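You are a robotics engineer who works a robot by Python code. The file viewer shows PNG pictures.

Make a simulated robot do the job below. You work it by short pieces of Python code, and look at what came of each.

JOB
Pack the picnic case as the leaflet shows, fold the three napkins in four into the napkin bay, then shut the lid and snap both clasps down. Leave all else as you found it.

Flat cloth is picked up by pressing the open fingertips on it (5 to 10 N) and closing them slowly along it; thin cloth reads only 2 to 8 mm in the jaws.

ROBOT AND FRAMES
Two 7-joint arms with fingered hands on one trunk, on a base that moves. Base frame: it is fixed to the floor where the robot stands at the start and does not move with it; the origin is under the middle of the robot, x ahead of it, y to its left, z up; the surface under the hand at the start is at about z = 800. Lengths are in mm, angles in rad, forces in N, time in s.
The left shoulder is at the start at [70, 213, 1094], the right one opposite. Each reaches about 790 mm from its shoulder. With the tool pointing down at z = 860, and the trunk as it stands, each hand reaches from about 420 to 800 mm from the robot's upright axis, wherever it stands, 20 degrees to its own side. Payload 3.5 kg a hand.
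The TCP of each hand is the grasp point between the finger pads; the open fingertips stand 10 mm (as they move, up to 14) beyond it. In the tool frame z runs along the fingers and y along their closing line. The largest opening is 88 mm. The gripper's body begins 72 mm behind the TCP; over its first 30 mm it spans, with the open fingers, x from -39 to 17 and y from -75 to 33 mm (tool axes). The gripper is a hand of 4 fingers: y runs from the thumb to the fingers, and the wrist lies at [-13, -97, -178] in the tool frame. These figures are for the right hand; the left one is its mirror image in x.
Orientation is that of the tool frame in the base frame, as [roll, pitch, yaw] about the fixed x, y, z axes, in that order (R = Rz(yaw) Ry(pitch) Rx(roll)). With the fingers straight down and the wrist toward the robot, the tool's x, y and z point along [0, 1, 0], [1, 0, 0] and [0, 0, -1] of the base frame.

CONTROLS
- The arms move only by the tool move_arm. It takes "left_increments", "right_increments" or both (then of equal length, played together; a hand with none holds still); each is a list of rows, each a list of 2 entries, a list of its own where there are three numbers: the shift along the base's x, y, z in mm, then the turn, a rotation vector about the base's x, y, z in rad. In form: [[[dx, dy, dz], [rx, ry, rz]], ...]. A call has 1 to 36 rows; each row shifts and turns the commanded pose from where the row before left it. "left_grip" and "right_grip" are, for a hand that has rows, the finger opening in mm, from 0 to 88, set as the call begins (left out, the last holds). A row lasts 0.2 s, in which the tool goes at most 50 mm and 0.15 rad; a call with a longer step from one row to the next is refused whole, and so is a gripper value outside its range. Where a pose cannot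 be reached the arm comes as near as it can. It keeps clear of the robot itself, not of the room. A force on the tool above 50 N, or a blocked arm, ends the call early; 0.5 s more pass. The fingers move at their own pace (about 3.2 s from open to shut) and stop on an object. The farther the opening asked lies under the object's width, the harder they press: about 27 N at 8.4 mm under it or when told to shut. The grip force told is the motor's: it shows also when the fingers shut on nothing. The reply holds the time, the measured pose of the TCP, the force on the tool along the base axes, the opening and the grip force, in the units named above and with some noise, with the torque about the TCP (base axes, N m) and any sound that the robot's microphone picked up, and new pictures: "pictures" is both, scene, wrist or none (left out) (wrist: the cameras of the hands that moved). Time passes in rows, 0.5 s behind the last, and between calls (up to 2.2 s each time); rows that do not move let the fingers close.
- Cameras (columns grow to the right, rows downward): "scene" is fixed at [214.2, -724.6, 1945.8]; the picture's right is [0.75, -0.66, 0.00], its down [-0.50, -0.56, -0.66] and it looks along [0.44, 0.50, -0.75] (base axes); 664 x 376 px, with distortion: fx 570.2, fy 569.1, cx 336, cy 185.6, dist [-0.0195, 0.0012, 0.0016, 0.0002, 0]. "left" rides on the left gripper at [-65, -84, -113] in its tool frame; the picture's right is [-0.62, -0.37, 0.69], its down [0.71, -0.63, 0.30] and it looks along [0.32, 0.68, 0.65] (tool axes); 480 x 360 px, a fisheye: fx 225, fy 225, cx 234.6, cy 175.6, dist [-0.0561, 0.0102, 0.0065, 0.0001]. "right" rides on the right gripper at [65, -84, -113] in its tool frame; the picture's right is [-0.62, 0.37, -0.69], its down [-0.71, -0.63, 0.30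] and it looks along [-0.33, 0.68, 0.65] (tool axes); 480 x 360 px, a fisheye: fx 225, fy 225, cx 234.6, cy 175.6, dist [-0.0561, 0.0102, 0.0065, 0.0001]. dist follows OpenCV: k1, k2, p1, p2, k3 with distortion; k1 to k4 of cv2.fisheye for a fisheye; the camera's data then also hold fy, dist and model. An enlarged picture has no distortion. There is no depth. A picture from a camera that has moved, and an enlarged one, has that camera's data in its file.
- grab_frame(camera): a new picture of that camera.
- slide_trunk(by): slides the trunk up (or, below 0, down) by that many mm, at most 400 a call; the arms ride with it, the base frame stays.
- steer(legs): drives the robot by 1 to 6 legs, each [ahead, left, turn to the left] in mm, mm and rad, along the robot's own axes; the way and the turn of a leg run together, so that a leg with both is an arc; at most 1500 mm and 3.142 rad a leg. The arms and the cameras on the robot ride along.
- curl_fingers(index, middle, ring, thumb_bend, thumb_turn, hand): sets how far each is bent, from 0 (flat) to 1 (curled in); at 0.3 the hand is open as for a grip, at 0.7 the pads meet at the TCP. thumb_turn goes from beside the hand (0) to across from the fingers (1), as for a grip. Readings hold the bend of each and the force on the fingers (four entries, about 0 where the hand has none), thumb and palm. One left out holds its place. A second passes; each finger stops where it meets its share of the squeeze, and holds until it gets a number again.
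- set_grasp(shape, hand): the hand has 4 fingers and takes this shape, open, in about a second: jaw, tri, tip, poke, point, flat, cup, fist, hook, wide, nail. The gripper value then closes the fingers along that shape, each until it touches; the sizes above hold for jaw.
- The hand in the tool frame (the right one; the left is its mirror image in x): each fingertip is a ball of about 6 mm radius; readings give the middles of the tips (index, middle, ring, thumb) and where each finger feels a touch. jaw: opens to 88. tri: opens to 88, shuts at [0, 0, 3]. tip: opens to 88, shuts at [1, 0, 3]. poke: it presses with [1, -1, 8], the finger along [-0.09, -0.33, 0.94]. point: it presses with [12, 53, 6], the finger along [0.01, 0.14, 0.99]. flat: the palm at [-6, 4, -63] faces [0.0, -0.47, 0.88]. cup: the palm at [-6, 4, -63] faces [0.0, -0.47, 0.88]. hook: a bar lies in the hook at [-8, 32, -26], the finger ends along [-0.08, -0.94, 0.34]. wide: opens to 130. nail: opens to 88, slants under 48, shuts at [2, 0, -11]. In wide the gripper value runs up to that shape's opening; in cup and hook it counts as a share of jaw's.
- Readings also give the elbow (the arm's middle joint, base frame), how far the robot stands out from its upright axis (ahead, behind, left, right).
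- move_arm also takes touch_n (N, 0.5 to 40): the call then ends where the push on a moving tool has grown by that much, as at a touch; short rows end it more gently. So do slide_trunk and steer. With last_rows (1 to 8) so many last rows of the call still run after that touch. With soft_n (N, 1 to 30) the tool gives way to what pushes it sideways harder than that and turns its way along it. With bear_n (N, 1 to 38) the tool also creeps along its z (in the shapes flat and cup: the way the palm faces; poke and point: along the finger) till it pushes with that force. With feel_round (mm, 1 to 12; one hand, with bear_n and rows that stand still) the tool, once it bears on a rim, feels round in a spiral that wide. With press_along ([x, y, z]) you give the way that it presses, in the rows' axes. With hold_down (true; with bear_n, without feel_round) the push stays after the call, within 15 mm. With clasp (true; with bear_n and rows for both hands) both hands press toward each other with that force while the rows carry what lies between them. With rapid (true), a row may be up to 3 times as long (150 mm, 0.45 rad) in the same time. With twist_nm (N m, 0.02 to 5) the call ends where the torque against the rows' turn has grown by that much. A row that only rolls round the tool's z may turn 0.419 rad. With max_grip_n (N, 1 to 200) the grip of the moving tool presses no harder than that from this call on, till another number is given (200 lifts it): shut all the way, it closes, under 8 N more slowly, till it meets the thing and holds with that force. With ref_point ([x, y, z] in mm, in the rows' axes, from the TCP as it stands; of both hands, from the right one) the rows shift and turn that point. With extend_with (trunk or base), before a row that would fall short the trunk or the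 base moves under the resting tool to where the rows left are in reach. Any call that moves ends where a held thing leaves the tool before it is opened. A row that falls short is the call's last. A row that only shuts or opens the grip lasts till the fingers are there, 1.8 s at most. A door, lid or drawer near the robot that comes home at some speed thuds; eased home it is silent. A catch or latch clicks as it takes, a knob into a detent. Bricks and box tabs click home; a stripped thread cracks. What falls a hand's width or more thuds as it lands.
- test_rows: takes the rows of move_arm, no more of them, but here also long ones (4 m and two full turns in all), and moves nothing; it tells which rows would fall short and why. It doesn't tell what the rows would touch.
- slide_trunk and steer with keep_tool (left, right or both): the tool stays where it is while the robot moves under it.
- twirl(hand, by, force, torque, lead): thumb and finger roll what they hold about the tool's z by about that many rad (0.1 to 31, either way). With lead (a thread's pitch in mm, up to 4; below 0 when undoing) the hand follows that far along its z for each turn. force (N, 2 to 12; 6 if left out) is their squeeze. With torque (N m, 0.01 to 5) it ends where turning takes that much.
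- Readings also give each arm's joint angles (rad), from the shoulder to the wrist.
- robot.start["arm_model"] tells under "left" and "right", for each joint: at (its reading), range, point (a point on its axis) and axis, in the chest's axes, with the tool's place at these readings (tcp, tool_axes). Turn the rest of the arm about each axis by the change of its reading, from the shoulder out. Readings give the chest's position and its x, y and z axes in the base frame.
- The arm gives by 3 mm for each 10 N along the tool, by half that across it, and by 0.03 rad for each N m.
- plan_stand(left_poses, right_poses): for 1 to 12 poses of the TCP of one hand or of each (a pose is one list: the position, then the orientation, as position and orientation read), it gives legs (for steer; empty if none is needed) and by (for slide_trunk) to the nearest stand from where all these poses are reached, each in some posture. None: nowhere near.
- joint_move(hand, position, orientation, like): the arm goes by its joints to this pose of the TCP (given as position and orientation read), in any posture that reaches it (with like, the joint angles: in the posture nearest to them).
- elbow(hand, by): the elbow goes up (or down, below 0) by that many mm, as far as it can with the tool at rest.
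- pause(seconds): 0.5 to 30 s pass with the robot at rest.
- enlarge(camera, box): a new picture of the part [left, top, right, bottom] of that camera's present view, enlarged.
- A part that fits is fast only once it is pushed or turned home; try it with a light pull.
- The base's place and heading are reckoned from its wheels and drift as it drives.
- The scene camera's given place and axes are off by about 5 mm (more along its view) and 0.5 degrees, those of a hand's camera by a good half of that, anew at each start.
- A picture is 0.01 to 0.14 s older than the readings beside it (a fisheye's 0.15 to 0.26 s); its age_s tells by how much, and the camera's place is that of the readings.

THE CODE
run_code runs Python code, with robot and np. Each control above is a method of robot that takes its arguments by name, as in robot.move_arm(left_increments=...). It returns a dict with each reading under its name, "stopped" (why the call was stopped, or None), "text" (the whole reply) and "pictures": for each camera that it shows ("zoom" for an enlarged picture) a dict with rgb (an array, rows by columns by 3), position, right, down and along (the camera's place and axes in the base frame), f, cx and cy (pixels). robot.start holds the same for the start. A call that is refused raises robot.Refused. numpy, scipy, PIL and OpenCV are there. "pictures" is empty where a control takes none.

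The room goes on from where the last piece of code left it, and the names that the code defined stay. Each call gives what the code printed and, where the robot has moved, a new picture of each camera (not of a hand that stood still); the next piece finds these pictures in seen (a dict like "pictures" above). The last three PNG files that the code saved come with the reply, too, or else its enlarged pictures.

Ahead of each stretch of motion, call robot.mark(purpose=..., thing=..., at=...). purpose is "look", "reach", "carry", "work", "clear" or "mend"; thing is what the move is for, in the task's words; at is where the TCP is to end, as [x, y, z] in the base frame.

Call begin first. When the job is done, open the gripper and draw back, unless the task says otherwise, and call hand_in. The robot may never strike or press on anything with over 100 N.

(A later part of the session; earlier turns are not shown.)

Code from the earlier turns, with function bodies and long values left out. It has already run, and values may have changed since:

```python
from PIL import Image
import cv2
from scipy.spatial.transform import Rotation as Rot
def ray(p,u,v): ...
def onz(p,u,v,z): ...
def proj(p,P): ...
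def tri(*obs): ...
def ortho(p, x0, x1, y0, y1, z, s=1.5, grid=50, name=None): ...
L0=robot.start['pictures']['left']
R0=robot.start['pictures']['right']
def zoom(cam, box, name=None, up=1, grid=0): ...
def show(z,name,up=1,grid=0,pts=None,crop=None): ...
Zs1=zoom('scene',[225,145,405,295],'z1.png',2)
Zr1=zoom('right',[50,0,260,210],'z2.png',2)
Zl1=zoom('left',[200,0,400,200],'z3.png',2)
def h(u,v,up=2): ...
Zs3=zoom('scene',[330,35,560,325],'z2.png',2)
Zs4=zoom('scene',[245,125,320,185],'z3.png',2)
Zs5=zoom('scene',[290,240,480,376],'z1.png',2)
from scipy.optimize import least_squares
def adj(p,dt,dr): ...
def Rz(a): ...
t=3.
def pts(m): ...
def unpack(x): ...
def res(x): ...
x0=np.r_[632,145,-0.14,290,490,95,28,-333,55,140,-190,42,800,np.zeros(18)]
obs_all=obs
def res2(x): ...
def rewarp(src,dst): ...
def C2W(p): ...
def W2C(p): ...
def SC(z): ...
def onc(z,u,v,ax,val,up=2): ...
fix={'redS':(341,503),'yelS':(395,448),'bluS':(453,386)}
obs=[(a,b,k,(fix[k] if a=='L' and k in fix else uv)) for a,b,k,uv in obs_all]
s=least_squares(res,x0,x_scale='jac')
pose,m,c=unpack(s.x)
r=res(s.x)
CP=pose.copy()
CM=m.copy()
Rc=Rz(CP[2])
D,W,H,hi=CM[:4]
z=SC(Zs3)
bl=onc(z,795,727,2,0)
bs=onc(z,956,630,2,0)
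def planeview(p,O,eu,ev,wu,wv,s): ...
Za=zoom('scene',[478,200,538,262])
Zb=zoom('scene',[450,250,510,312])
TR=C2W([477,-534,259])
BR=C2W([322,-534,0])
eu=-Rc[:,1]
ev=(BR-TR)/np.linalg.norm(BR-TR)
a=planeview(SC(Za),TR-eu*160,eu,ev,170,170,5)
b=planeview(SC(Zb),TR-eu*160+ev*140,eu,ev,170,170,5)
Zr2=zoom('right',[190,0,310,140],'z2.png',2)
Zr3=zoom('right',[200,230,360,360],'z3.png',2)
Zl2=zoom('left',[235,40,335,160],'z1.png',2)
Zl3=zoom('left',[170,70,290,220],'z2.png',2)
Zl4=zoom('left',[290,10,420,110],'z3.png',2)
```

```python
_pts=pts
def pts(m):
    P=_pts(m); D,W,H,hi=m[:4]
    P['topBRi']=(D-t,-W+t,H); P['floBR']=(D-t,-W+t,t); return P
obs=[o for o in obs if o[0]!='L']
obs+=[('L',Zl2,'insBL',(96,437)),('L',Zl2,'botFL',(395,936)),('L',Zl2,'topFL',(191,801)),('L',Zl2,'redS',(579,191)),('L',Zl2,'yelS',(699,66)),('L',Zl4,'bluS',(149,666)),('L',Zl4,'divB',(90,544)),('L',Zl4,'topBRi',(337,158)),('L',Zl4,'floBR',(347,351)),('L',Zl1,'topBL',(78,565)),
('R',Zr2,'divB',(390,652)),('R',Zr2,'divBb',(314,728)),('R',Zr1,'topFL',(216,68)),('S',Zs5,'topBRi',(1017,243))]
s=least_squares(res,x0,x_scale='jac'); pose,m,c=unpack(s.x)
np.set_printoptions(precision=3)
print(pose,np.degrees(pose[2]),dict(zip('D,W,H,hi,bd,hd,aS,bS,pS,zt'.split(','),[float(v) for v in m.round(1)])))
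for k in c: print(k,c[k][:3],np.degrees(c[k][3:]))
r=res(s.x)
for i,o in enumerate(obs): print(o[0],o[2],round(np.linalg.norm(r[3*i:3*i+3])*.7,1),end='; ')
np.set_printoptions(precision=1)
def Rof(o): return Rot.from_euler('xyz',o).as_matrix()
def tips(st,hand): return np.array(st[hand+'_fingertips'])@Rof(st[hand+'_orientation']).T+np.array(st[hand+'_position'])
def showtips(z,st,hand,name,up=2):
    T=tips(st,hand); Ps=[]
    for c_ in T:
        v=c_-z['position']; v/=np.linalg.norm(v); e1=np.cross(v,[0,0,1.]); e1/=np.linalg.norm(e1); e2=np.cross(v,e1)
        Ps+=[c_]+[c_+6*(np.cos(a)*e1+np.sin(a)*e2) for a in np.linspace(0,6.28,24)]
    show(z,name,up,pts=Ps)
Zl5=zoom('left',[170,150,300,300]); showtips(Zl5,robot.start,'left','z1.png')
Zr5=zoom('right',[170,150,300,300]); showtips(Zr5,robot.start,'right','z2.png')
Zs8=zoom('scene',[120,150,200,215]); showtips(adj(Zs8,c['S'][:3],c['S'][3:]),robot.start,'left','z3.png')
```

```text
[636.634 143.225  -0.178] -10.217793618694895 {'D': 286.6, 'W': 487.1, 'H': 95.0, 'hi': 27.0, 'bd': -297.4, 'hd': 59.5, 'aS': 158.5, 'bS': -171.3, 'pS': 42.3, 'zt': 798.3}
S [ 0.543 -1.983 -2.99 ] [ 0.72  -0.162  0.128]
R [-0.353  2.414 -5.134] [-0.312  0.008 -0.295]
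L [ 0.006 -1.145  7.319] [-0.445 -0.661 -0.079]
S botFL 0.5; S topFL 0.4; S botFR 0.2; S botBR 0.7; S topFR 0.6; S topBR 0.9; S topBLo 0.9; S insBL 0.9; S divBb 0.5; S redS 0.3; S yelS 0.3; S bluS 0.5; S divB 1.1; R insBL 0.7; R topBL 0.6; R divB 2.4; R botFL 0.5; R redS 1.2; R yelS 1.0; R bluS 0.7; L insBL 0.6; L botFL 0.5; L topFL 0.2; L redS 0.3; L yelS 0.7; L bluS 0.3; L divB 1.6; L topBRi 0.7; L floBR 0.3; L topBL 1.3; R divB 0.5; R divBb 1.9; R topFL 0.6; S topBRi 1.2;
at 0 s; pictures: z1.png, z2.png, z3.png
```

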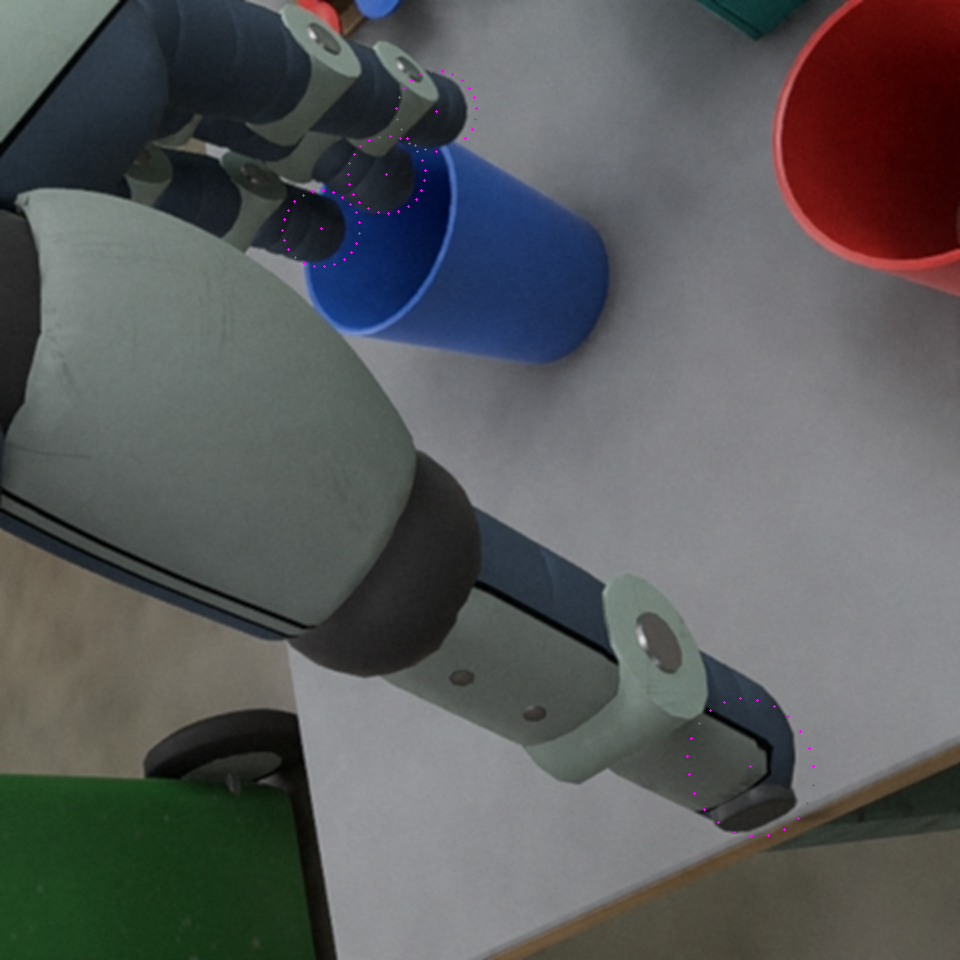

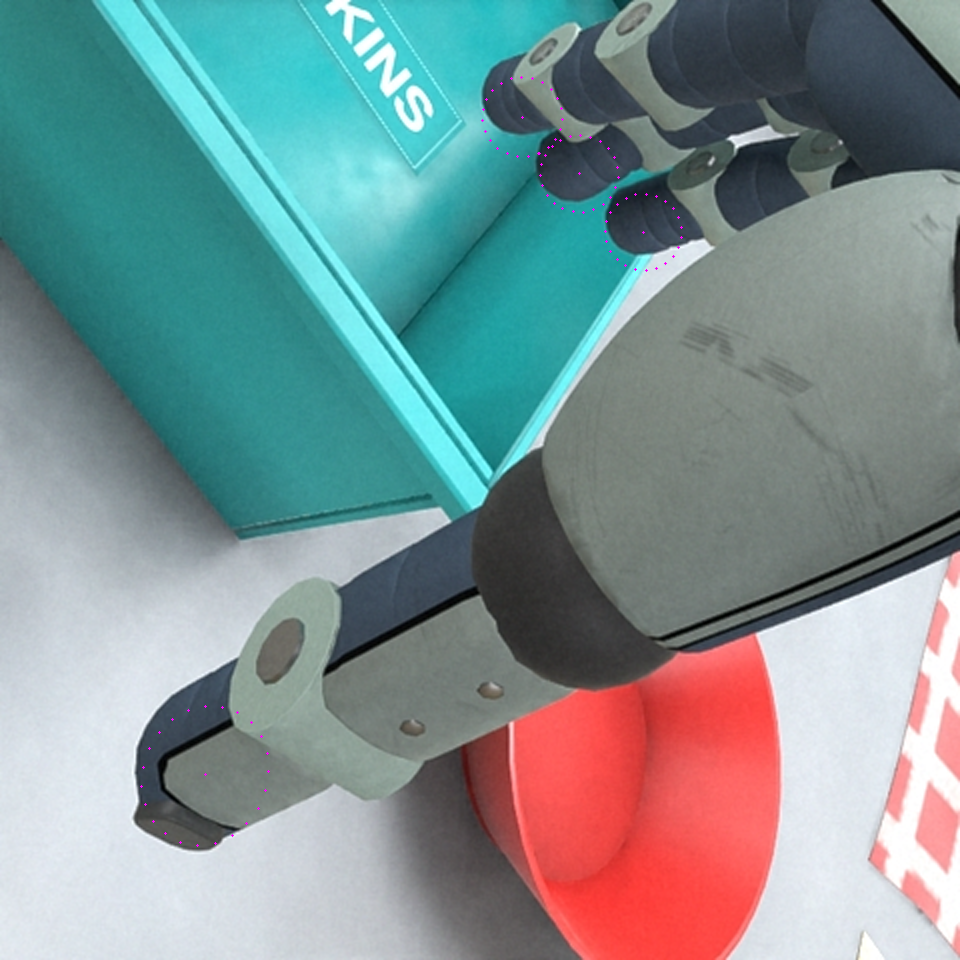

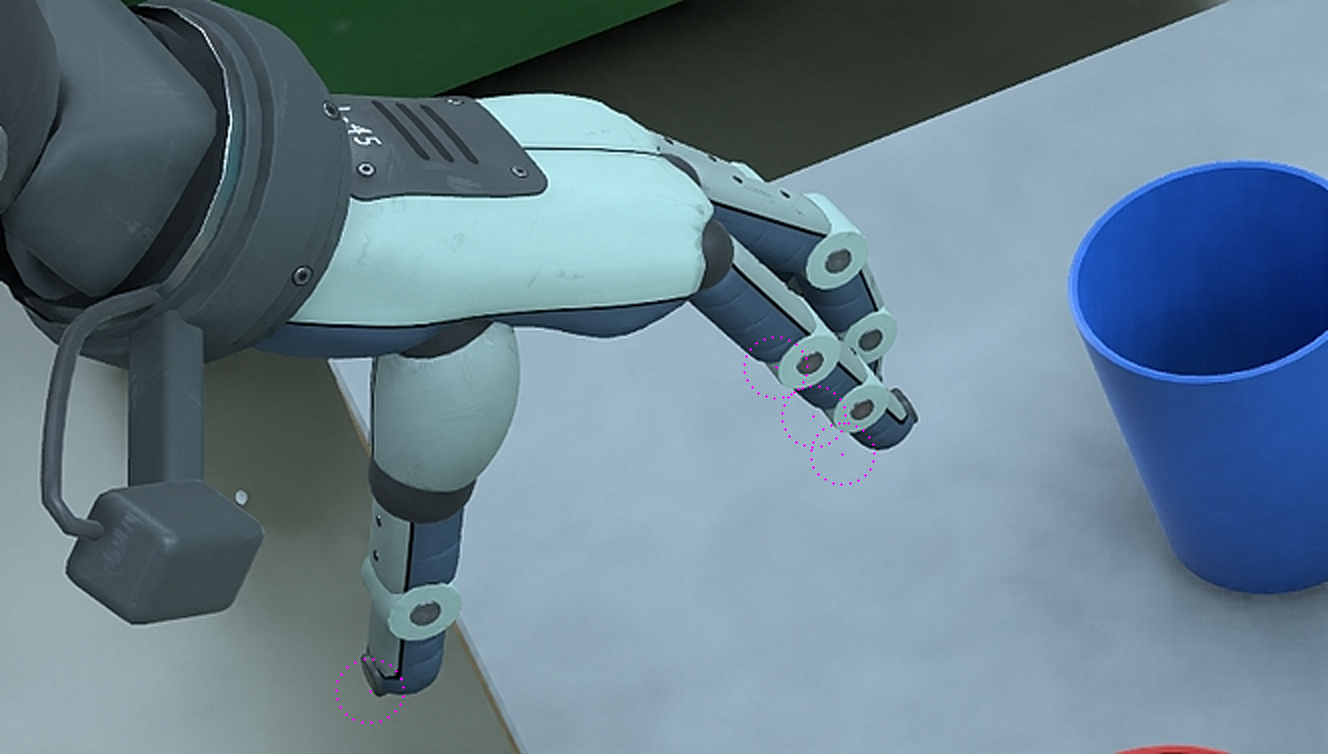

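```python
CP=pose.copy(); CM=m.copy(); cS=c['S'].copy(); cR=c['R'].copy(); cL=c['L'].copy()
Rc=Rz(CP[2]); Oc=np.array([CP[0],CP[1],CM[-1]]); D,W,H,hi=CM[:4]
def LC(z): return adj(z,cL[:3],cL[3:])
def RC(z): return adj(z,cR[:3],cR[3:])
def circ(z,uvs,zh,up=2):
    Q=np.array([onc(z,u,v,2,zh,up)[:2] for u,v in uvs]); A=np.c_[2*Q,np.ones(len(Q))]
    s_=np.linalg.lstsq(A,(Q**2).sum(1),rcond=None)[0]; r=np.sqrt(s_[2]+s_[:2]@s_[:2])
    return s_[:2],round(2*r,1),round(float(np.abs(np.linalg.norm(Q-s_[:2],axis=1)-r).max()),1)
def orthoC(p,a0,a1,b0,b1,zh,s=4,grid=10,name=None,lab=2):
    a=np.arange(a1,a0,-1/s); b=np.arange(b1,b0,-1/s); B,A=np.meshgrid(b,a)
    Pw=C2W(np.stack([A.ravel(),B.ravel(),np.full(A.size,zh)],1)); uv=proj(p,Pw)
    if p.get('model')!='fisheye': uv[((Pw-p['position'])@p['along'])<=0]=-1e4
    im=np.ascontiguousarray(cv2.remap(p['rgb'],uv[:,0].reshape(A.shape).astype('f4'),uv[:,1].reshape(A.shape).astype('f4'),cv2.INTER_CUBIC))
    if grid:
        ov=im.copy()
        As=range(int(np.ceil(a0/grid))*grid,int(a1)+1,grid); Bs=range(int(np.ceil(b0/grid))*grid,int(b1)+1,grid)
        for x in As: r=int(round((a1-x)*s)); cv2.line(ov,(0,r),(im.shape[1],r),(255,0,255),1)
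        for y in Bs: c_=int(round((b1-y)*s)); cv2.line(ov,(c_,0),(c_,im.shape[0]),(255,0,255),1)
        im=cv2.addWeighted(ov,0.3,im,0.7,0)
        for x in As:
            if x%(grid*lab)==0: cv2.putText(im,str(x),(2,int(round((a1-x)*s))-2),0,0.4,(200,0,200),1)
        for y in Bs:
            if y%(grid*lab)==0: cv2.putText(im,str(y),(int(round((b1-y)*s))+1,12),0,0.4,(200,0,200),1)
    if name: Image.fromarray(im).save(name)
    return im
orthoC(SC(Zs1),-10,300,-310,10,hi,3.2,10,'z1.png')
z=SC(Zs1)
print('bowl well',circ(z,[(403,365),(500,281),(602,358),(497,437),(432,306),(573,303),(430,415),(570,412)],hi))
print('red well',circ(z,[(659,217),(716,175),(774,216),(717,262)],hi))
print('yel well',circ(z,[(752,336),(812,291),(872,337),(812,384)],hi))
print('blu well',circ(z,[(852,467),(912,417),(975,467),(913,518)],hi))
for zh in (80,85,90):
    print(zh,'redcup',circ(z,[(24,410),(101,348),(171,400),(95,461)],zh),circ(LC(Zl1),[(268,875),(352,792),(415,862),(335,934)],zh),'bluecup',circ(z,[(62,145),(135,93),(196,138),(125,191)],zh))
print('bases',circ(z,[(179,500),(165,530),(120,547),(85,535),(72,518)],0),circ(z,[(204,240),(190,268),(148,282),(115,272),(104,258)],0))
for n,a,b in [('red',(805,155),(312,403)),('blue',(897,268),(372,336)),('yel',(991,387),(434,264))]:
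    X,e=tri((SC(Zs4),*h(*a)),(LC(Zl3),*h(*b))); print(n,W2C(X),e)
Zs9=zoom('scene',[495,285,575,355],'z2.png',2)
Zs10=zoom('scene',[305,100,365,150],'z3.png',2)
```

```text
bowl well (array([ 88.3, -78.7]), np.float64(100.5), 1.0)
red well (array([228.3, -53.9]), np.float64(61.0), 0.2)
yel well (array([ 228.6, -149.1]), np.float64(60.9), 0.1)
blu well (array([ 227.6, -244.7]), np.float64(60.6), 0.4)
80 redcup (array([-105.1,  -44.4]), np.float64(68.8), 0.2) (array([-106. ,  -45.9]), np.float64(68.8), 0.5) bluecup (array([-25.8, 107.9]), np.float64(69.1), 0.3)
85 redcup (array([-105.8,  -48.5]), np.float64(68.5), 0.2) (array([-109.1,  -46.9]), np.float64(67.3), 0.4) bluecup (array([-26.9, 103. ]), np.float64(68.7), 0.3)
90 redcup (array([-106.5,  -52.7]), np.float64(68.1), 0.2) (array([-112.2,  -47.9]), np.float64(65.9), 0.4) bluecup (array([-28. ,  98.2]), np.float64(68.4), 0.3)
bases (array([-105.3,  -44. ]), np.float64(52.7), 0.6) (array([-26.2, 107.9]), np.float64(53.5), 0.5)
red [249.  157.6  27.9] [3.5, 3.5]
blue [248.4 113.1  28.3] [3.8, 3.8]
yel [247.3  68.5  29.4] [3.5, 3.5]
at 0 s; pictures: z1.png, z2.png, z3.png
```

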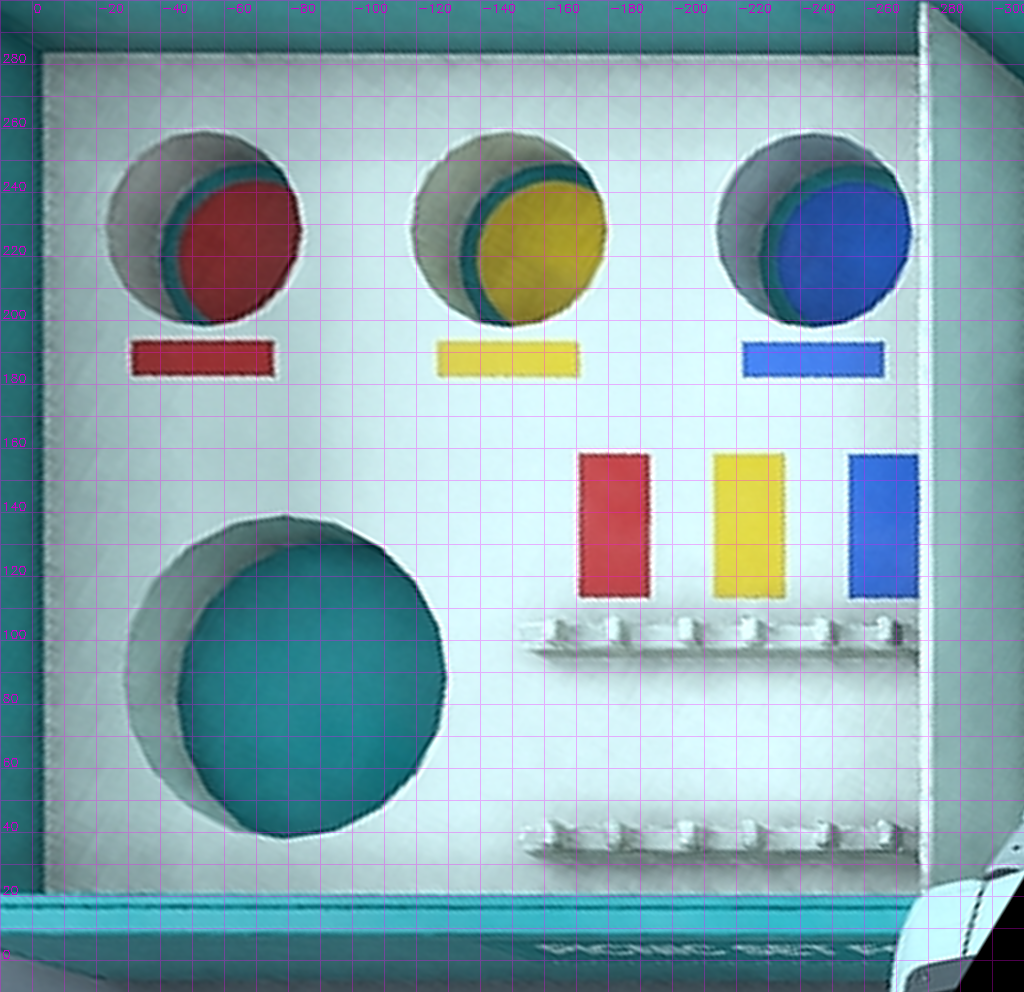

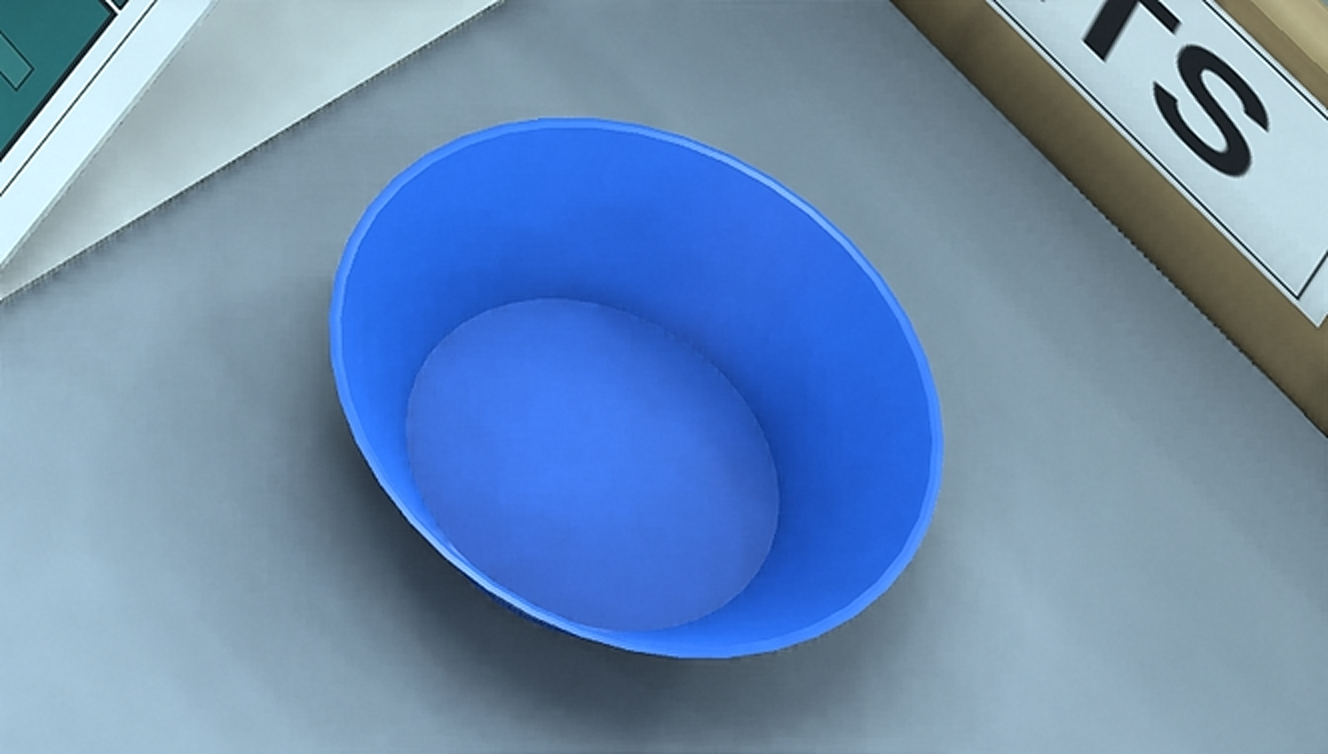

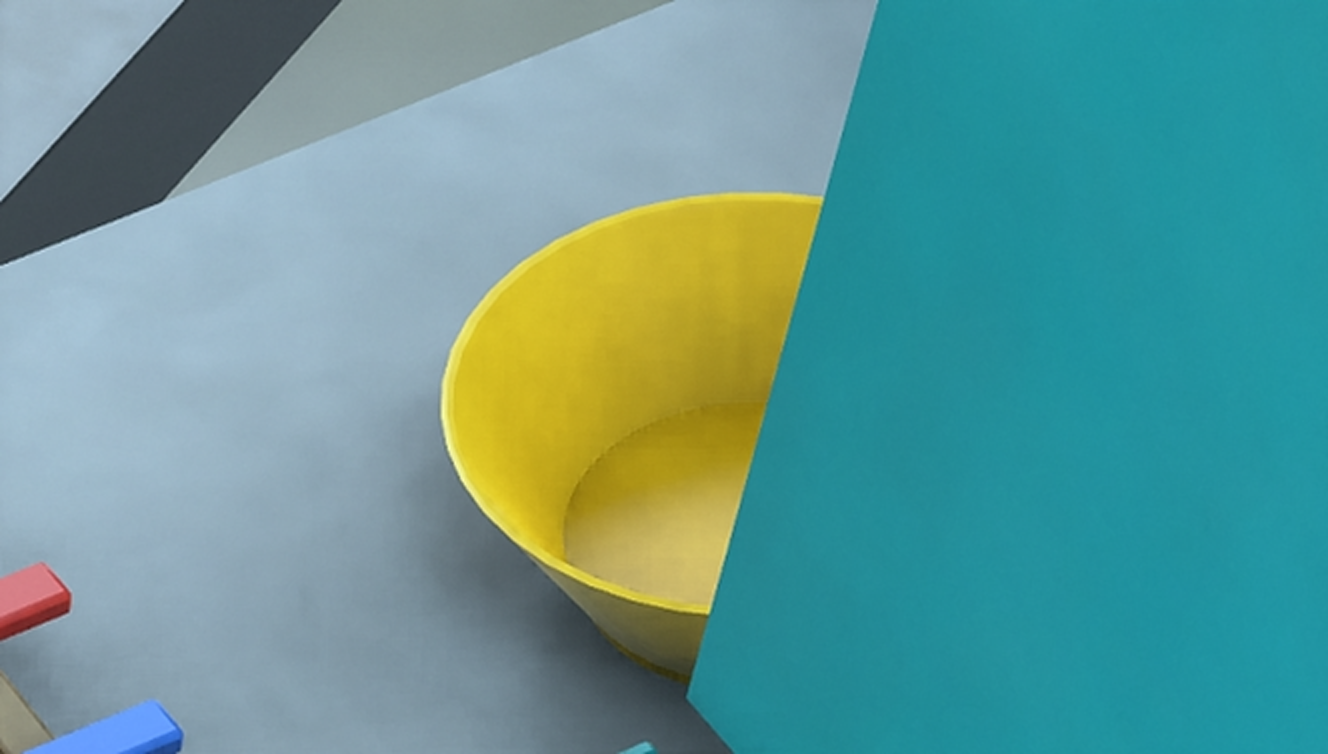

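```python
z=SC(Zs9)
print('floor',circ(z,[(407,425),(553,297),(779,500),(635,631),(700,345),(450,335)],5))
for zh in (42,46,50):
    print(zh,'blue',circ(z,[(330,330),(570,117),(943,440),(705,659),(850,238),(415,528)],zh),'yellow',circ(SC(Zs10),[(441,405),(745,192),(520,272),(500,528),(700,613)],zh),circ(LC(Zl3),[(216,255),(240,282),(345,65),(365,105),(333,205),(270,115)],zh))
    print('  red',circ(RC(Zr3),[(381,215),(300,368),(200,200),(222,305),(355,315),(368,130)],zh))
print('yellow cup',circ(RC(Zr3),[(385,717),(301,930),(442,900),(425,765),(325,790)],80))
AM=robot.start['arm_model']
def fk(hand,q):
    M=AM[hand]; T=np.eye(3); p=np.zeros(3); J=[]; 
    for i in range(7):
        a=np.array(M['axis'][i]); a=a/np.linalg.norm(a); c_=np.array(M['point'][i])
        J.append((T@c_+p,T@a))
        Ri=Rot.from_rotvec(a*(q[i]-M['at'][i])).as_matrix()
        p=T@(c_-Ri@c_)+p; T=T@Ri
    return T@np.array(M['tcp'])+p, T@np.array(M['tool_axes']).T, J
def ik(hand,P,Rm,q0=None,margin=0.05,iters=80):
    M=AM[hand]; lo,hi_=np.array(M['range']).T; lo=lo+margin; hi_=hi_-margin
    q=np.array(M['at'] if q0 is None else q0,float)
    for it in range(iters):
        p,Rt,J=fk(hand,q)
        e=np.r_[(P-p)/300,Rot.from_matrix(Rm@Rt.T).as_rotvec()]
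        if np.linalg.norm(e)<1e-3: break
        Jm=np.array([np.r_[np.cross(a,p-c_)/300,a] for c_,a in J]).T
        w=np.ones(7)
        for _ in range(3):
            Jw=Jm*w; dq=w*(Jw.T@np.linalg.solve(Jw@Jw.T+0.003*np.eye(6),e))
            bad=((q<=lo+1e-6)&(dq<0))|((q>=hi_-1e-6)&(dq>0))
            if not bad.any(): break
            w[bad]=0
        n=np.abs(dq).max()
        if n>0.25: dq*=0.25/n
        q=np.clip(q+dq,lo,hi_)
    return q,np.linalg.norm(e[:3])*300,np.linalg.norm(e[3:])
R0t=np.array([[0,1,0],[1,0,0],[0,0,-1.]]).T
def tool(yaw=0,pitch=0,roll=0):
    # yaw (deg, about up), pitch>0: fingers lean toward the tool's +y (wrist lower), roll>0: fingers lean toward tool's +x
    return Rz(np.radians(yaw))@R0t@Rot.from_euler('x',-pitch,degrees=True).as_matrix()@Rot.from_euler('y',roll,degrees=True).as_matrix()
print(tool(0,20,0)[:,2]*100,tool(0,0,20)[:,2]*100)
def reach(hand,stand,P,Rm,zc=296,q0=None):
    return ik(hand,np.array(P,float)-[stand[0],stand[1],zc],Rm,q0)
for stand in [(-450,-200),(-450,-260),(-420,-240),(-480,-240)]:
    print(stand)
    for n,hd,P,Rm in [('redcup','left',(-105,-44,60),tool(0)),('bluecup','left',(-26,108,60),tool(0)),('yelcup','right',(-103,-700,60),tool(-20)),
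      ('redwell','left',(228,-54,65),tool(0)),('bluewell','left',(228,-245,65),tool(-20)),('yelwell','right',(228,-149,65),tool(20)),('yelwell t','right',(228,-149,65),tool(20,15)),
      ('redbowl','right',(36,-622,40),tool(0)),('bowlwell','right',(88,-79,45),tool(30)),('bowlwell','left',(88,-79,45),tool(-20)),('yelbowl','left',(385,120,40),tool(10,20)),('blubowl','right',(415,-645,40),tool(-10,20))]:
        q,e,er=reach(hd,stand,P,Rm); print('  ',n,round(e),round(er,2),np.round(q,2).tolist())
```

```text
floor (array([ 409.9, -625.8]), np.float64(75.1), 0.8)
42 blue (array([ 407.7, -626.7]), np.float64(120.3), 0.4) yellow (array([382.4, 116.9]), np.float64(121.3), 0.9) (array([388.9, 118.2]), np.float64(125.8), 3.0)
  red (array([  40.6, -605.6]), np.float64(122.3), 2.4)
46 blue (array([ 405.2, -627.8]), np.float64(119.8), 0.4) yellow (array([380.1, 113.1]), np.float64(120.8), 0.9) (array([379.6, 115.1]), np.float64(124.0), 2.9)
  red (array([  37.3, -601.7]), np.float64(120.3), 2.4)
50 blue (array([ 402.8, -628.9]), np.float64(119.4), 0.4) yellow (array([377.8, 109.3]), np.float64(120.4), 0.9) (array([370.3, 112. ]), np.float64(122.2), 2.9)
  red (array([  34.1, -597.9]), np.float64(118.3), 2.3)
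yellow cup (array([-115.5, -697.9]), np.float64(68.5), 0.5)
[ 34.2   0.  -94. ] [  0.   34.2 -94. ]
(-450, -200)
   redcup 42 0.07 [1.92, 0.58, 1.19, 2.46, 1.42, 0.5, 0.3]
   bluecup 0 0.0 [2.55, 1.21, 0.41, 2.31, 0.82, 0.43, -0.71]
   yelcup 0 0.0 [2.42, 2.02, 1.09, 2.08, 1.4, 0.43, -1.22]
   redwell 0 0.0 [1.93, 0.19, 0.7, 1.12, 0.62, -0.09, -0.46]
   bluewell 0 0.0 [1.77, -0.25, 0.7, 0.64, 0.56, -0.35, -0.6]
   yelwell 0 0.0 [1.76, -0.27, 0.68, 0.61, 0.56, -0.37, -0.58]
   yelwell t 0 0.0 [1.84, -0.08, 0.78, 1.07, 0.41, 0.15, -0.54]
   redbowl 0 0.0 [2.53, 1.25, 0.27, 1.84, 0.56, 0.13, -1.12]
   bowlwell 0 0.0 [1.98, -0.2, 0.87, 1.37, 0.58, 0.05, -0.4]
   bowlwell 0 0.0 [2.09, 0.48, 0.72, 1.86, 0.51, 0.24, -0.63]
   yelbowl 42 0.02 [1.53, 0.14, -0.06, 0.33, 0.0, -0.18, 0.07]
   blubowl 98 0.05 [1.4, 0.33, 0.37, 0.08, -0.0, -0.31, -0.36]
(-450, -260)
   redcup 45 0.08 [1.67, 1.06, 1.49, 2.46, 1.42, 0.52, -0.21]
   bluecup 0 0.0 [2.81, 1.53, 0.31, 2.19, 0.99, 0.34, -1.03]
   yelcup 0 0.0 [2.33, 1.93, 1.07, 2.3, 1.4, 0.48, -0.91]
   redwell 0 0.0 [1.95, 0.33, 0.68, 1.16, 0.57, -0.09, -0.57]
   bluewell 0 0.0 [1.85, -0.05, 0.74, 0.89, 0.52, -0.25, -0.64]
   yelwell 18 0.04 [1.71, -0.35, 0.82, 0.52, 0.65, -0.28, -0.67]
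   yelwell t 0 0.0 [1.77, -0.28, 0.76, 0.81, 0.47, 0.06, -0.5]
   redbowl 0 0.0 [2.43, 1.13, 0.34, 1.97, 0.56, 0.25, -0.93]
   bowlwell 0 0.0 [1.86, -0.35, 0.99, 1.09, 0.72, 0.01, -0.5]
   bowlwell 0 0.0 [2.12, 0.65, 0.66, 1.88, 0.47, 0.2, -0.8]
   yelbowl 52 0.03 [1.53, 0.27, 0.16, 0.33, 0.0, -0.18, -0.18]
   blubowl 82 0.04 [1.41, 0.24, 0.17, 0.08, -0.0, -0.3, -0.15]
(-420, -240)
   redcup 68 0.12 [1.77, 0.9, 1.35, 2.46, 1.42, 0.49, -0.04]
   bluecup 0 0.0 [2.91, 1.69, 0.35, 2.33, 1.22, 0.42, -0.96]
   yelcup 0 0.0 [2.18, 2.06, 1.25, 2.32, 1.38, 0.42, -1.04]
   redwell 0 0.0 [2.01, 0.35, 0.69, 1.35, 0.61, 0.01, -0.49]
   bluewell 0 0.0 [1.91, -0.03, 0.78, 1.09, 0.55, -0.14, -0.57]
   yelwell 0 0.0 [1.82, -0.32, 0.73, 0.74, 0.6, -0.28, -0.5]
   yelwell t 0 0.0 [1.87, -0.16, 0.8, 1.13, 0.48, 0.22, -0.44]
   redbowl 0 0.0 [2.63, 1.31, 0.23, 2.04, 0.66, 0.27, -1.05]
   bowlwell 0 0.0 [1.99, -0.31, 0.91, 1.36, 0.63, 0.06, -0.3]
   bowlwell 0 0.0 [2.15, 0.64, 0.67, 2.01, 0.51, 0.29, -0.71]
   yelbowl 21 0.01 [1.53, 0.24, 0.12, 0.33, 0.0, -0.19, -0.13]
   blubowl 59 0.03 [1.4, 0.29, 0.28, 0.08, -0.0, -0.31, -0.26]
(-480, -240)
   redcup 23 0.04 [1.8, 0.91, 1.35, 2.46, 1.42, 0.55, -0.03]
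   bluecup 0 0.0 [2.56, 1.25, 0.39, 2.13, 0.76, 0.31, -0.9]
   yelcup 0 0.0 [2.61, 1.91, 0.83, 2.14, 1.42, 0.49, -1.02]
   redwell 0 0.0 [1.86, 0.2, 0.67, 0.9, 0.57, -0.22, -0.58]
   bluewell 0 0.0 [1.65, -0.26, 0.58, 0.35, 0.49, -0.55, -0.65]
   yelwell 37 0.03 [1.72, -0.35, 0.42, 0.51, 0.35, -0.5, -0.33]
   yelwell t 0 0.0 [1.68, -0.3, 0.72, 0.59, 0.43, -0.07, -0.59]
   redbowl 0 0.0 [2.35, 1.07, 0.38, 1.82, 0.5, 0.15, -0.95]
   bowlwell 0 0.0 [1.88, -0.35, 0.84, 1.03, 0.59, -0.1, -0.47]
   bowlwell 0 0.0 [2.07, 0.55, 0.69, 1.74, 0.46, 0.14, -0.77]
   yelbowl 76 0.04 [1.54, 0.21, 0.06, 0.33, 0.0, -0.17, -0.06]
   blubowl 113 0.06 [1.41, 0.26, 0.21, 0.08, -0.0, -0.29, -0.19]
at 0 s; pictures: none, as the robot has not moved
```

```python
Za=zoom('left',[300,180,480,360],'z1.png',2)
Zb=zoom('scene',[0,230,200,376],'z2.png',2)
Zc=zoom('right',[0,160,200,360],'z3.png',2)
print(W2C([0,0,800]))
```

```text
[-601.1 -253.9    1.7]
at 0 s; pictures: z1.png, z2.png, z3.png
```

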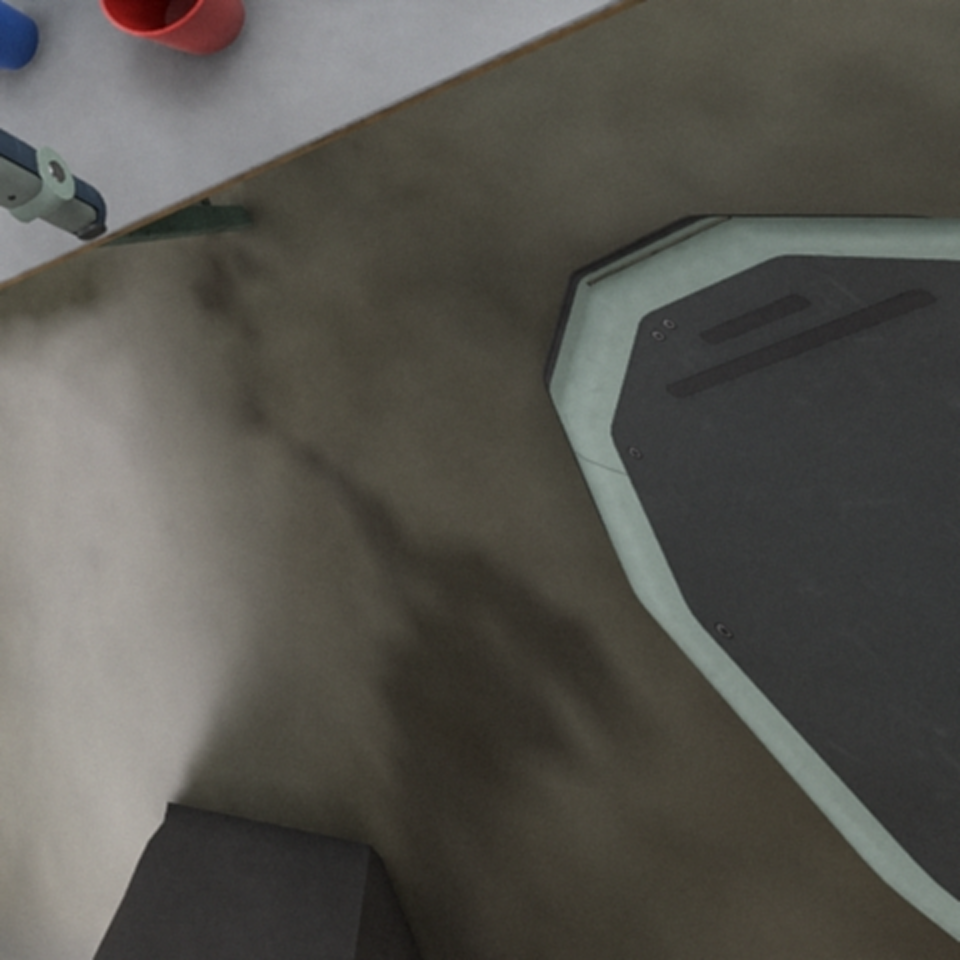

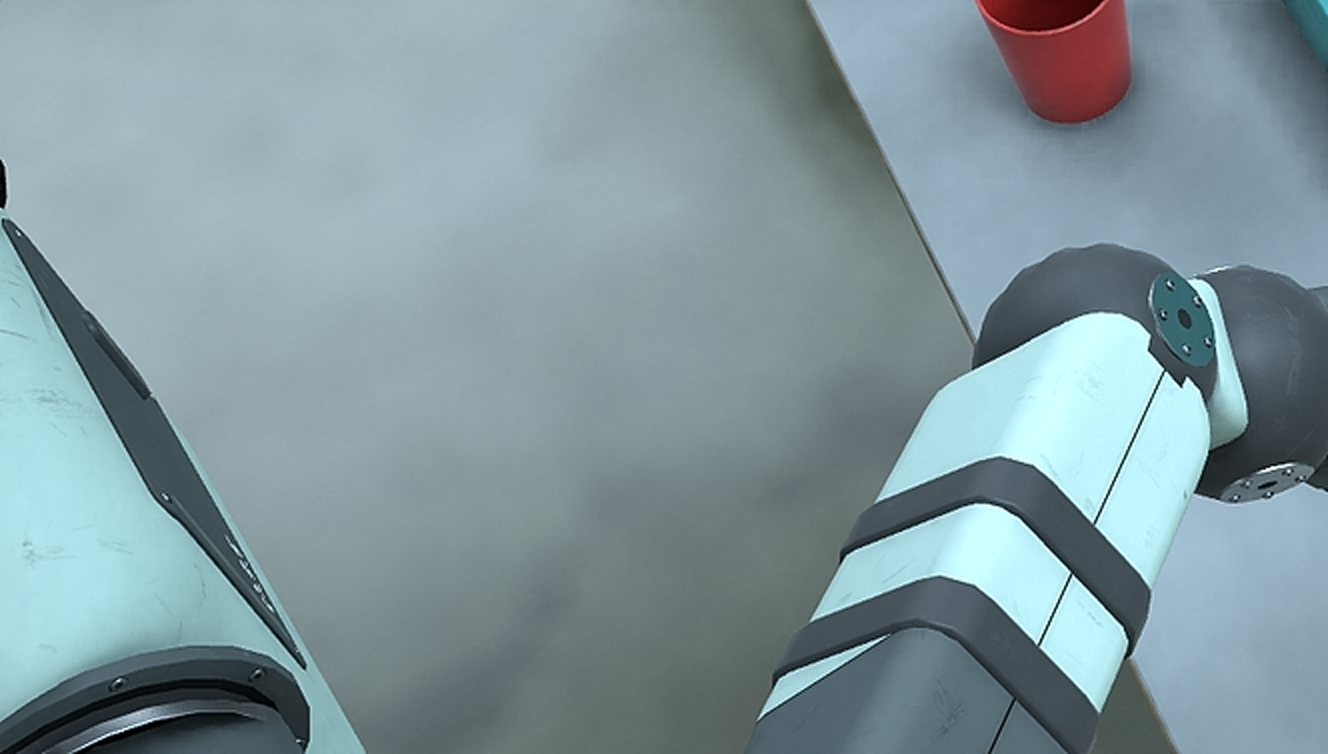

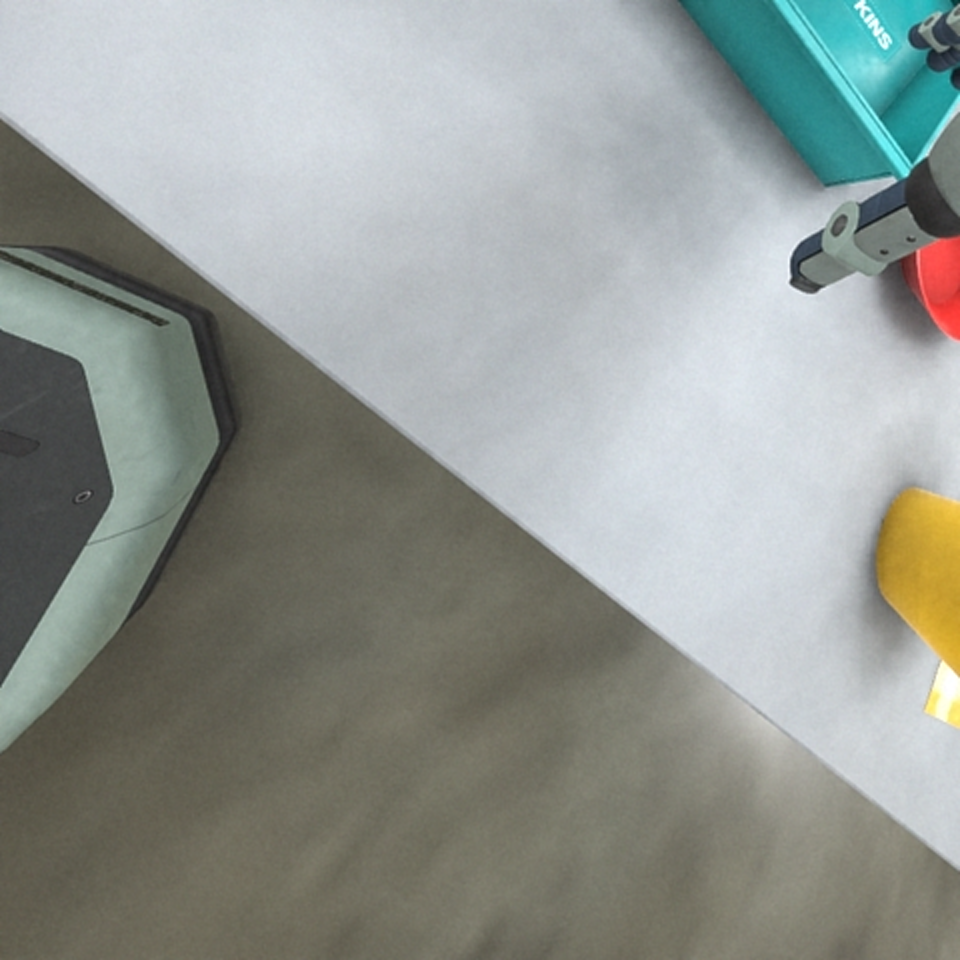

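```python
for zz in (100,200,300):
    print(zz,[onz(LC(Za),*h(u,v),zz)[:2] for u,v in [(693,215),(575,272),(545,385),(958,215),(958,600),(958,900)]],[onz(RC(Zc),*h(u,v),zz)[:2] for u,v in [(62,246),(210,312),(240,425),(2,600)]])
print('leg',W2C(onz(LC(Za),*h(250,215),0)),'edge',[onc(LC(Za),u,v,2,0) for u,v in [(0,283),(612,0)]],[onc(RC(Zc),u,v,2,0) for u,v in [(0,116),(959,866)]])
for zz in (1000,1100,1200): print('chest',zz,[onz(SC(Zb),*h(u,v),zz) for u,v in [(8,218),(152,397),(360,752)]])
print(robot.plan_stand(left_poses=[list(C2W([380,115,40]))+[np.pi,0,np.pi/2]]).get('text'))
```

```text
100 [array([263.7, -60.9]), array([265. ,  73.8]), array([191. , 200.5]), array([ 186.5, -194.9]), array([-7.5, 77.9]), array([-133.1,  254.5])] [array([269.7,  71. ]), array([268.4, -65.7]), array([ 200.1, -181.9]), array([  63.4, -162.3])]
200 [array([274.3, -45.5]), array([275.5,  75.9]), array([208.8, 190.1]), array([ 204.8, -166.3]), array([29.8, 79.7]), array([-83.4, 238.9])] [array([284.5,  44.1]), array([283.2, -78.7]), array([ 221.9, -183. ]), array([  99.1, -165.5])]
300 [array([285. , -30.1]), array([286.1,  78.1]), array([226.6, 179.8]), array([ 223. , -137.7]), array([67.2, 81.4]), array([-33.7, 223.2])] [array([299.2,  17.3]), array([298.1, -91.7]), array([ 243.7, -184.2]), array([ 134.8, -168.6])]
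leg [-156.6  223.9 -798.3] edge [array([-204.2,  201.1,    0. ]), array([-202.2, -188.6,    0. ])] [array([-202.2, -259.7,    0. ]), array([-201.2, -826.9,    0. ])]
chest 1000 [array([ 125.8,  187.2, 1000. ]), array([ 137.3,   72.9, 1000. ]), array([ 137.5, -107.5, 1000. ])]
chest 1100 [array([ 135.2,   90.3, 1100. ]), array([ 145.5,  -11.9, 1100. ]), array([ 145.7, -173.2, 1100. ])]
chest 1200 [array([ 144.7,   -6.6, 1200. ]), array([ 153.7,  -96.7, 1200. ]), array([ 153.9, -238.8, 1200. ])]
legs: [[375.0, 0.0, 0.0], [0.0, 0.0, -0.262]]
by: 0.0
at 0 s; pictures: scene
```

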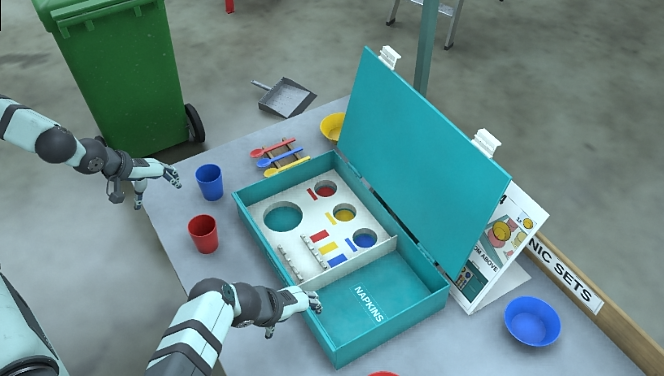

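```python
from matplotlib.path import Path as MPath
```

```text
Traceback (most recent call last):
  File "code18", line 2, in <module>
    from matplotlib.path import Path as MPath
ModuleNotFoundError: No module named 'matplotlib'
at 0 s; pictures: none, as the robot has not moved
```

```python
# hand camera in tool frame, from the start data
CAMT={}
for hd,p in(('left',L0),('right',R0)):
    Rt=Rof(robot.start[hd+'_orientation']); Pt=np.array(robot.start[hd+'_position'])
    CAMT[hd]=dict(position=(p['position']-Pt)@Rt,right=p['right']@Rt,down=p['down']@Rt,along=p['along']@Rt)
def camat(hd,P,Rm):
    q=dict(R0); q['position']=P+Rm@CAMT[hd]['position']
    for k in('right','down','along'): q[k]=Rm@CAMT[hd][k]
    return q
maskR=np.zeros((360,480),np.uint8); cv2.circle(maskR,(235,176),238,1,-1)
cv2.fillPoly(maskR,[np.array([(170,278),(230,235),(255,200),(228,165),(260,138),(305,128),(345,142),(405,180),(440,168),(480,168),(480,360),(365,360),(350,305),(318,252),(250,272),(182,297)])],0)
def hand_spheres(hd,op=88):
    o=op/2+6; sx=1 if hd=='right' else -1
    S=[(0,-o,2,7),(0,-(o+38)/2-0,-25,9),(0,-42,-50,14),(0,-40,-70,17)]
    for x in(5,-9,-23): S+=[(x,o,2,7),(x,(o+48)/2+3,-18,8),(x,36+op/8,-38,9),(x,25,-62,11)]
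    S+=[(-3,5,-80,22),(-19,5,-80,22),(-3,-25,-95,24),(-19,-25,-95,24),(-11,-50,-117,40),(-13,-72,-146,42),(-13,-97,-178,50),(65,-84,-113,22),(40,-75,-125,12)]
    S=np.array(S,float); S[:,0]*=sx; return S
def boxd(Q,lo,hi_): 
    d=np.maximum(np.array(lo)-Q,Q-np.array(hi_)); return np.linalg.norm(np.maximum(d,0),axis=1)+np.minimum(d.max(1),0)
def slab(Q,O,e,L,th,b0,b1):
    e=np.array(e,float); e/=np.linalg.norm(e); n=np.array([e[2],0,-e[0]]); V=Q-O
    return boxd(np.stack([V@e,Q[:,1],V@n],1),(0,b0,0),(L,b1,th))
def cyld(Q,a,b,r,z0,z1):
    d=np.stack([np.hypot(Q[:,0]-a,Q[:,1]-b)-r,np.maximum(z0-Q[:,2],Q[:,2]-z1)],1); return np.linalg.norm(np.maximum(d,0),axis=1)+np.minimum(d.max(1),0)
OBS={'front':lambda Q:boxd(Q,(-8,-W,0),(3,0,H)),'leftw':lambda Q:boxd(Q,(0,-3,0),(D,0,H)),'rightw':lambda Q:boxd(Q,(0,-W,0),(D,-W+3,H)),'back':lambda Q:boxd(Q,(D-3,-W,0),(D+8,0,H+4)),
 'div':lambda Q:boxd(Q,(0,-299,0),(D,-296,60)),'lid':lambda Q:slab(Q,np.array([299,0,102.]),(77,0,284),295,6,-W,0),'leaf':lambda Q:slab(Q,np.array([320,0,0.]),(155,0,259),302,4,-532,-110),
 'table':lambda Q:boxd(Q,(-202,-1400,-30),(560,235,0))}
def clear(hd,P,Rm,op=88,extra={},skip=(),arm=None):
    S=hand_spheres(hd,op); Q=S[:,:3]@Rm.T+P; r=S[:,3]
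    if arm is not None: Q=np.vstack([Q,arm]); r=np.r_[r,np.full(len(arm),55.)]
    out={}
    for k,f in {**OBS,**extra}.items():
        if k in skip: continue
        d=f(Q)-r; i=d.argmin(); out[k]=(int(round(d[i])),int(i))
    return dict(sorted(out.items(),key=lambda kv:kv[1][0])[:4])
def reach(hand,stand,P,Rm,zc=296,q0=None):
    Rb=Rz(np.radians(stand[2])); O=np.array([stand[0],stand[1],zc])
    q,e,er=ik(hand,(np.array(P,float)-O)@Rb,Rb.T@Rm,q0)
    J=fk(hand,q)[2]; el=Rb@J[3][0]+O; wr=Rb@J[5][0]+O
    return q,e,er,np.array([el+(wr-el)*s_ for s_ in(0,.25,.5,.75)])
LP=np.array([[320+155*v/259,b,v] for b in(-130,-175,-275,-375) for v in(130,175,225)])
def vis(cam):
    C=cam['position']; uv=proj(cam,LP); ok=[]
    for X,(u,v) in zip(LP,uv):
        f=(-W-X[1])/(C[1]-X[1]); Y=X+f*(C-X)
        ok.append(0<f<1 and Y[0]>306+0.27*(Y[2]-102) and 3<u<477 and 3<v<357 and maskR[int(v),int(u)]>0)
    return np.array(ok)
rng=np.random.default_rng(0)
for stand in[(-420,-300,10),(-420,-330,25),(-420,-400,25)]:
    best=[]
    for i in range(6000):
        ang=(rng.uniform(0,100),rng.uniform(-10,60),rng.uniform(-70,30)); Rm=tool(*ang)
        C=np.array([rng.uniform(200,330),rng.uniform(-900,-600),rng.uniform(130,330)]); P=C-Rm@CAMT['right']['position']
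        wr=P+Rm@np.array([-13,-97,-178]); sh=np.array([stand[0],stand[1],296])+Rz(np.radians(stand[2]))@[67,-213,0]
        if np.linalg.norm(wr-sh)>562: continue
        v=vis(camat('right',P,Rm))
        if v.sum()<6: continue
        cl=min(x[0] for x in clear('right',P,Rm,extra={'bb':lambda Q:cyld(Q,407,-627,60,0,44)}).values())
        if cl<35: continue
        q,e,er,_=reach('right',stand,P,Rm)
        if e<2 and er<0.01: best.append((int(v.sum()),np.round(ang).tolist(),P.round().tolist(),C.round().tolist(),cl,q.round(2).tolist()))
    best.sort(key=lambda b:-b[0]); print(stand,len(best))
    for b in best[:5]: print('  ',b)
```

```text
(-420, -300, 10) 0
(-420, -330, 25) 3
   (10, [65.0, -6.0, -68.0], [382.0, -782.0, 144.0], [227.0, -804.0, 134.0], 96, [2.09, 1.31, 0.36, 0.84, -0.24, -0.35, -2.51])
   (8, [95.0, 8.0, -63.0], [374.0, -614.0, 159.0], [250.0, -708.0, 141.0], 44, [1.78, 1.22, 0.71, 0.77, -0.54, -0.79, -2.3])
   (7, [99.0, 6.0, -69.0], [354.0, -637.0, 172.0], [238.0, -737.0, 143.0], 79, [1.82, 1.32, 0.74, 0.84, -0.55, -0.85, -2.44])
(-420, -400, 25) 37
   (12, [86.0, -10.0, -70.0], [401.0, -689.0, 188.0], [266.0, -767.0, 180.0], 100, [2.24, 1.15, 0.3, 1.02, -0.24, -0.44, -2.62])
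   (11, [86.0, -7.0, -68.0], [398.0, -669.0, 145.0], [262.0, -746.0, 138.0], 76, [2.09, 1.13, 0.33, 1.03, -0.35, -0.37, -2.53])
   (11, [87.0, 23.0, -69.0], [405.0, -656.0, 192.0], [271.0, -718.0, 139.0], 75, [1.7, 1.13, 0.64, 0.75, -0.84, -0.39, -1.95])
   (10, [81.0, 16.0, -65.0], [430.0, -637.0, 174.0], [288.0, -694.0, 140.0], 47, [1.79, 1.04, 0.54, 0.78, -0.62, -0.31, -2.02])
   (10, [70.0, -2.0, -67.0], [424.0, -664.0, 179.0], [272.0, -699.0, 166.0], 69, [2.2, 1.0, 0.23, 1.11, -0.21, -0.04, -2.28])
at 0 s; pictures: none, as the robot has not moved
```

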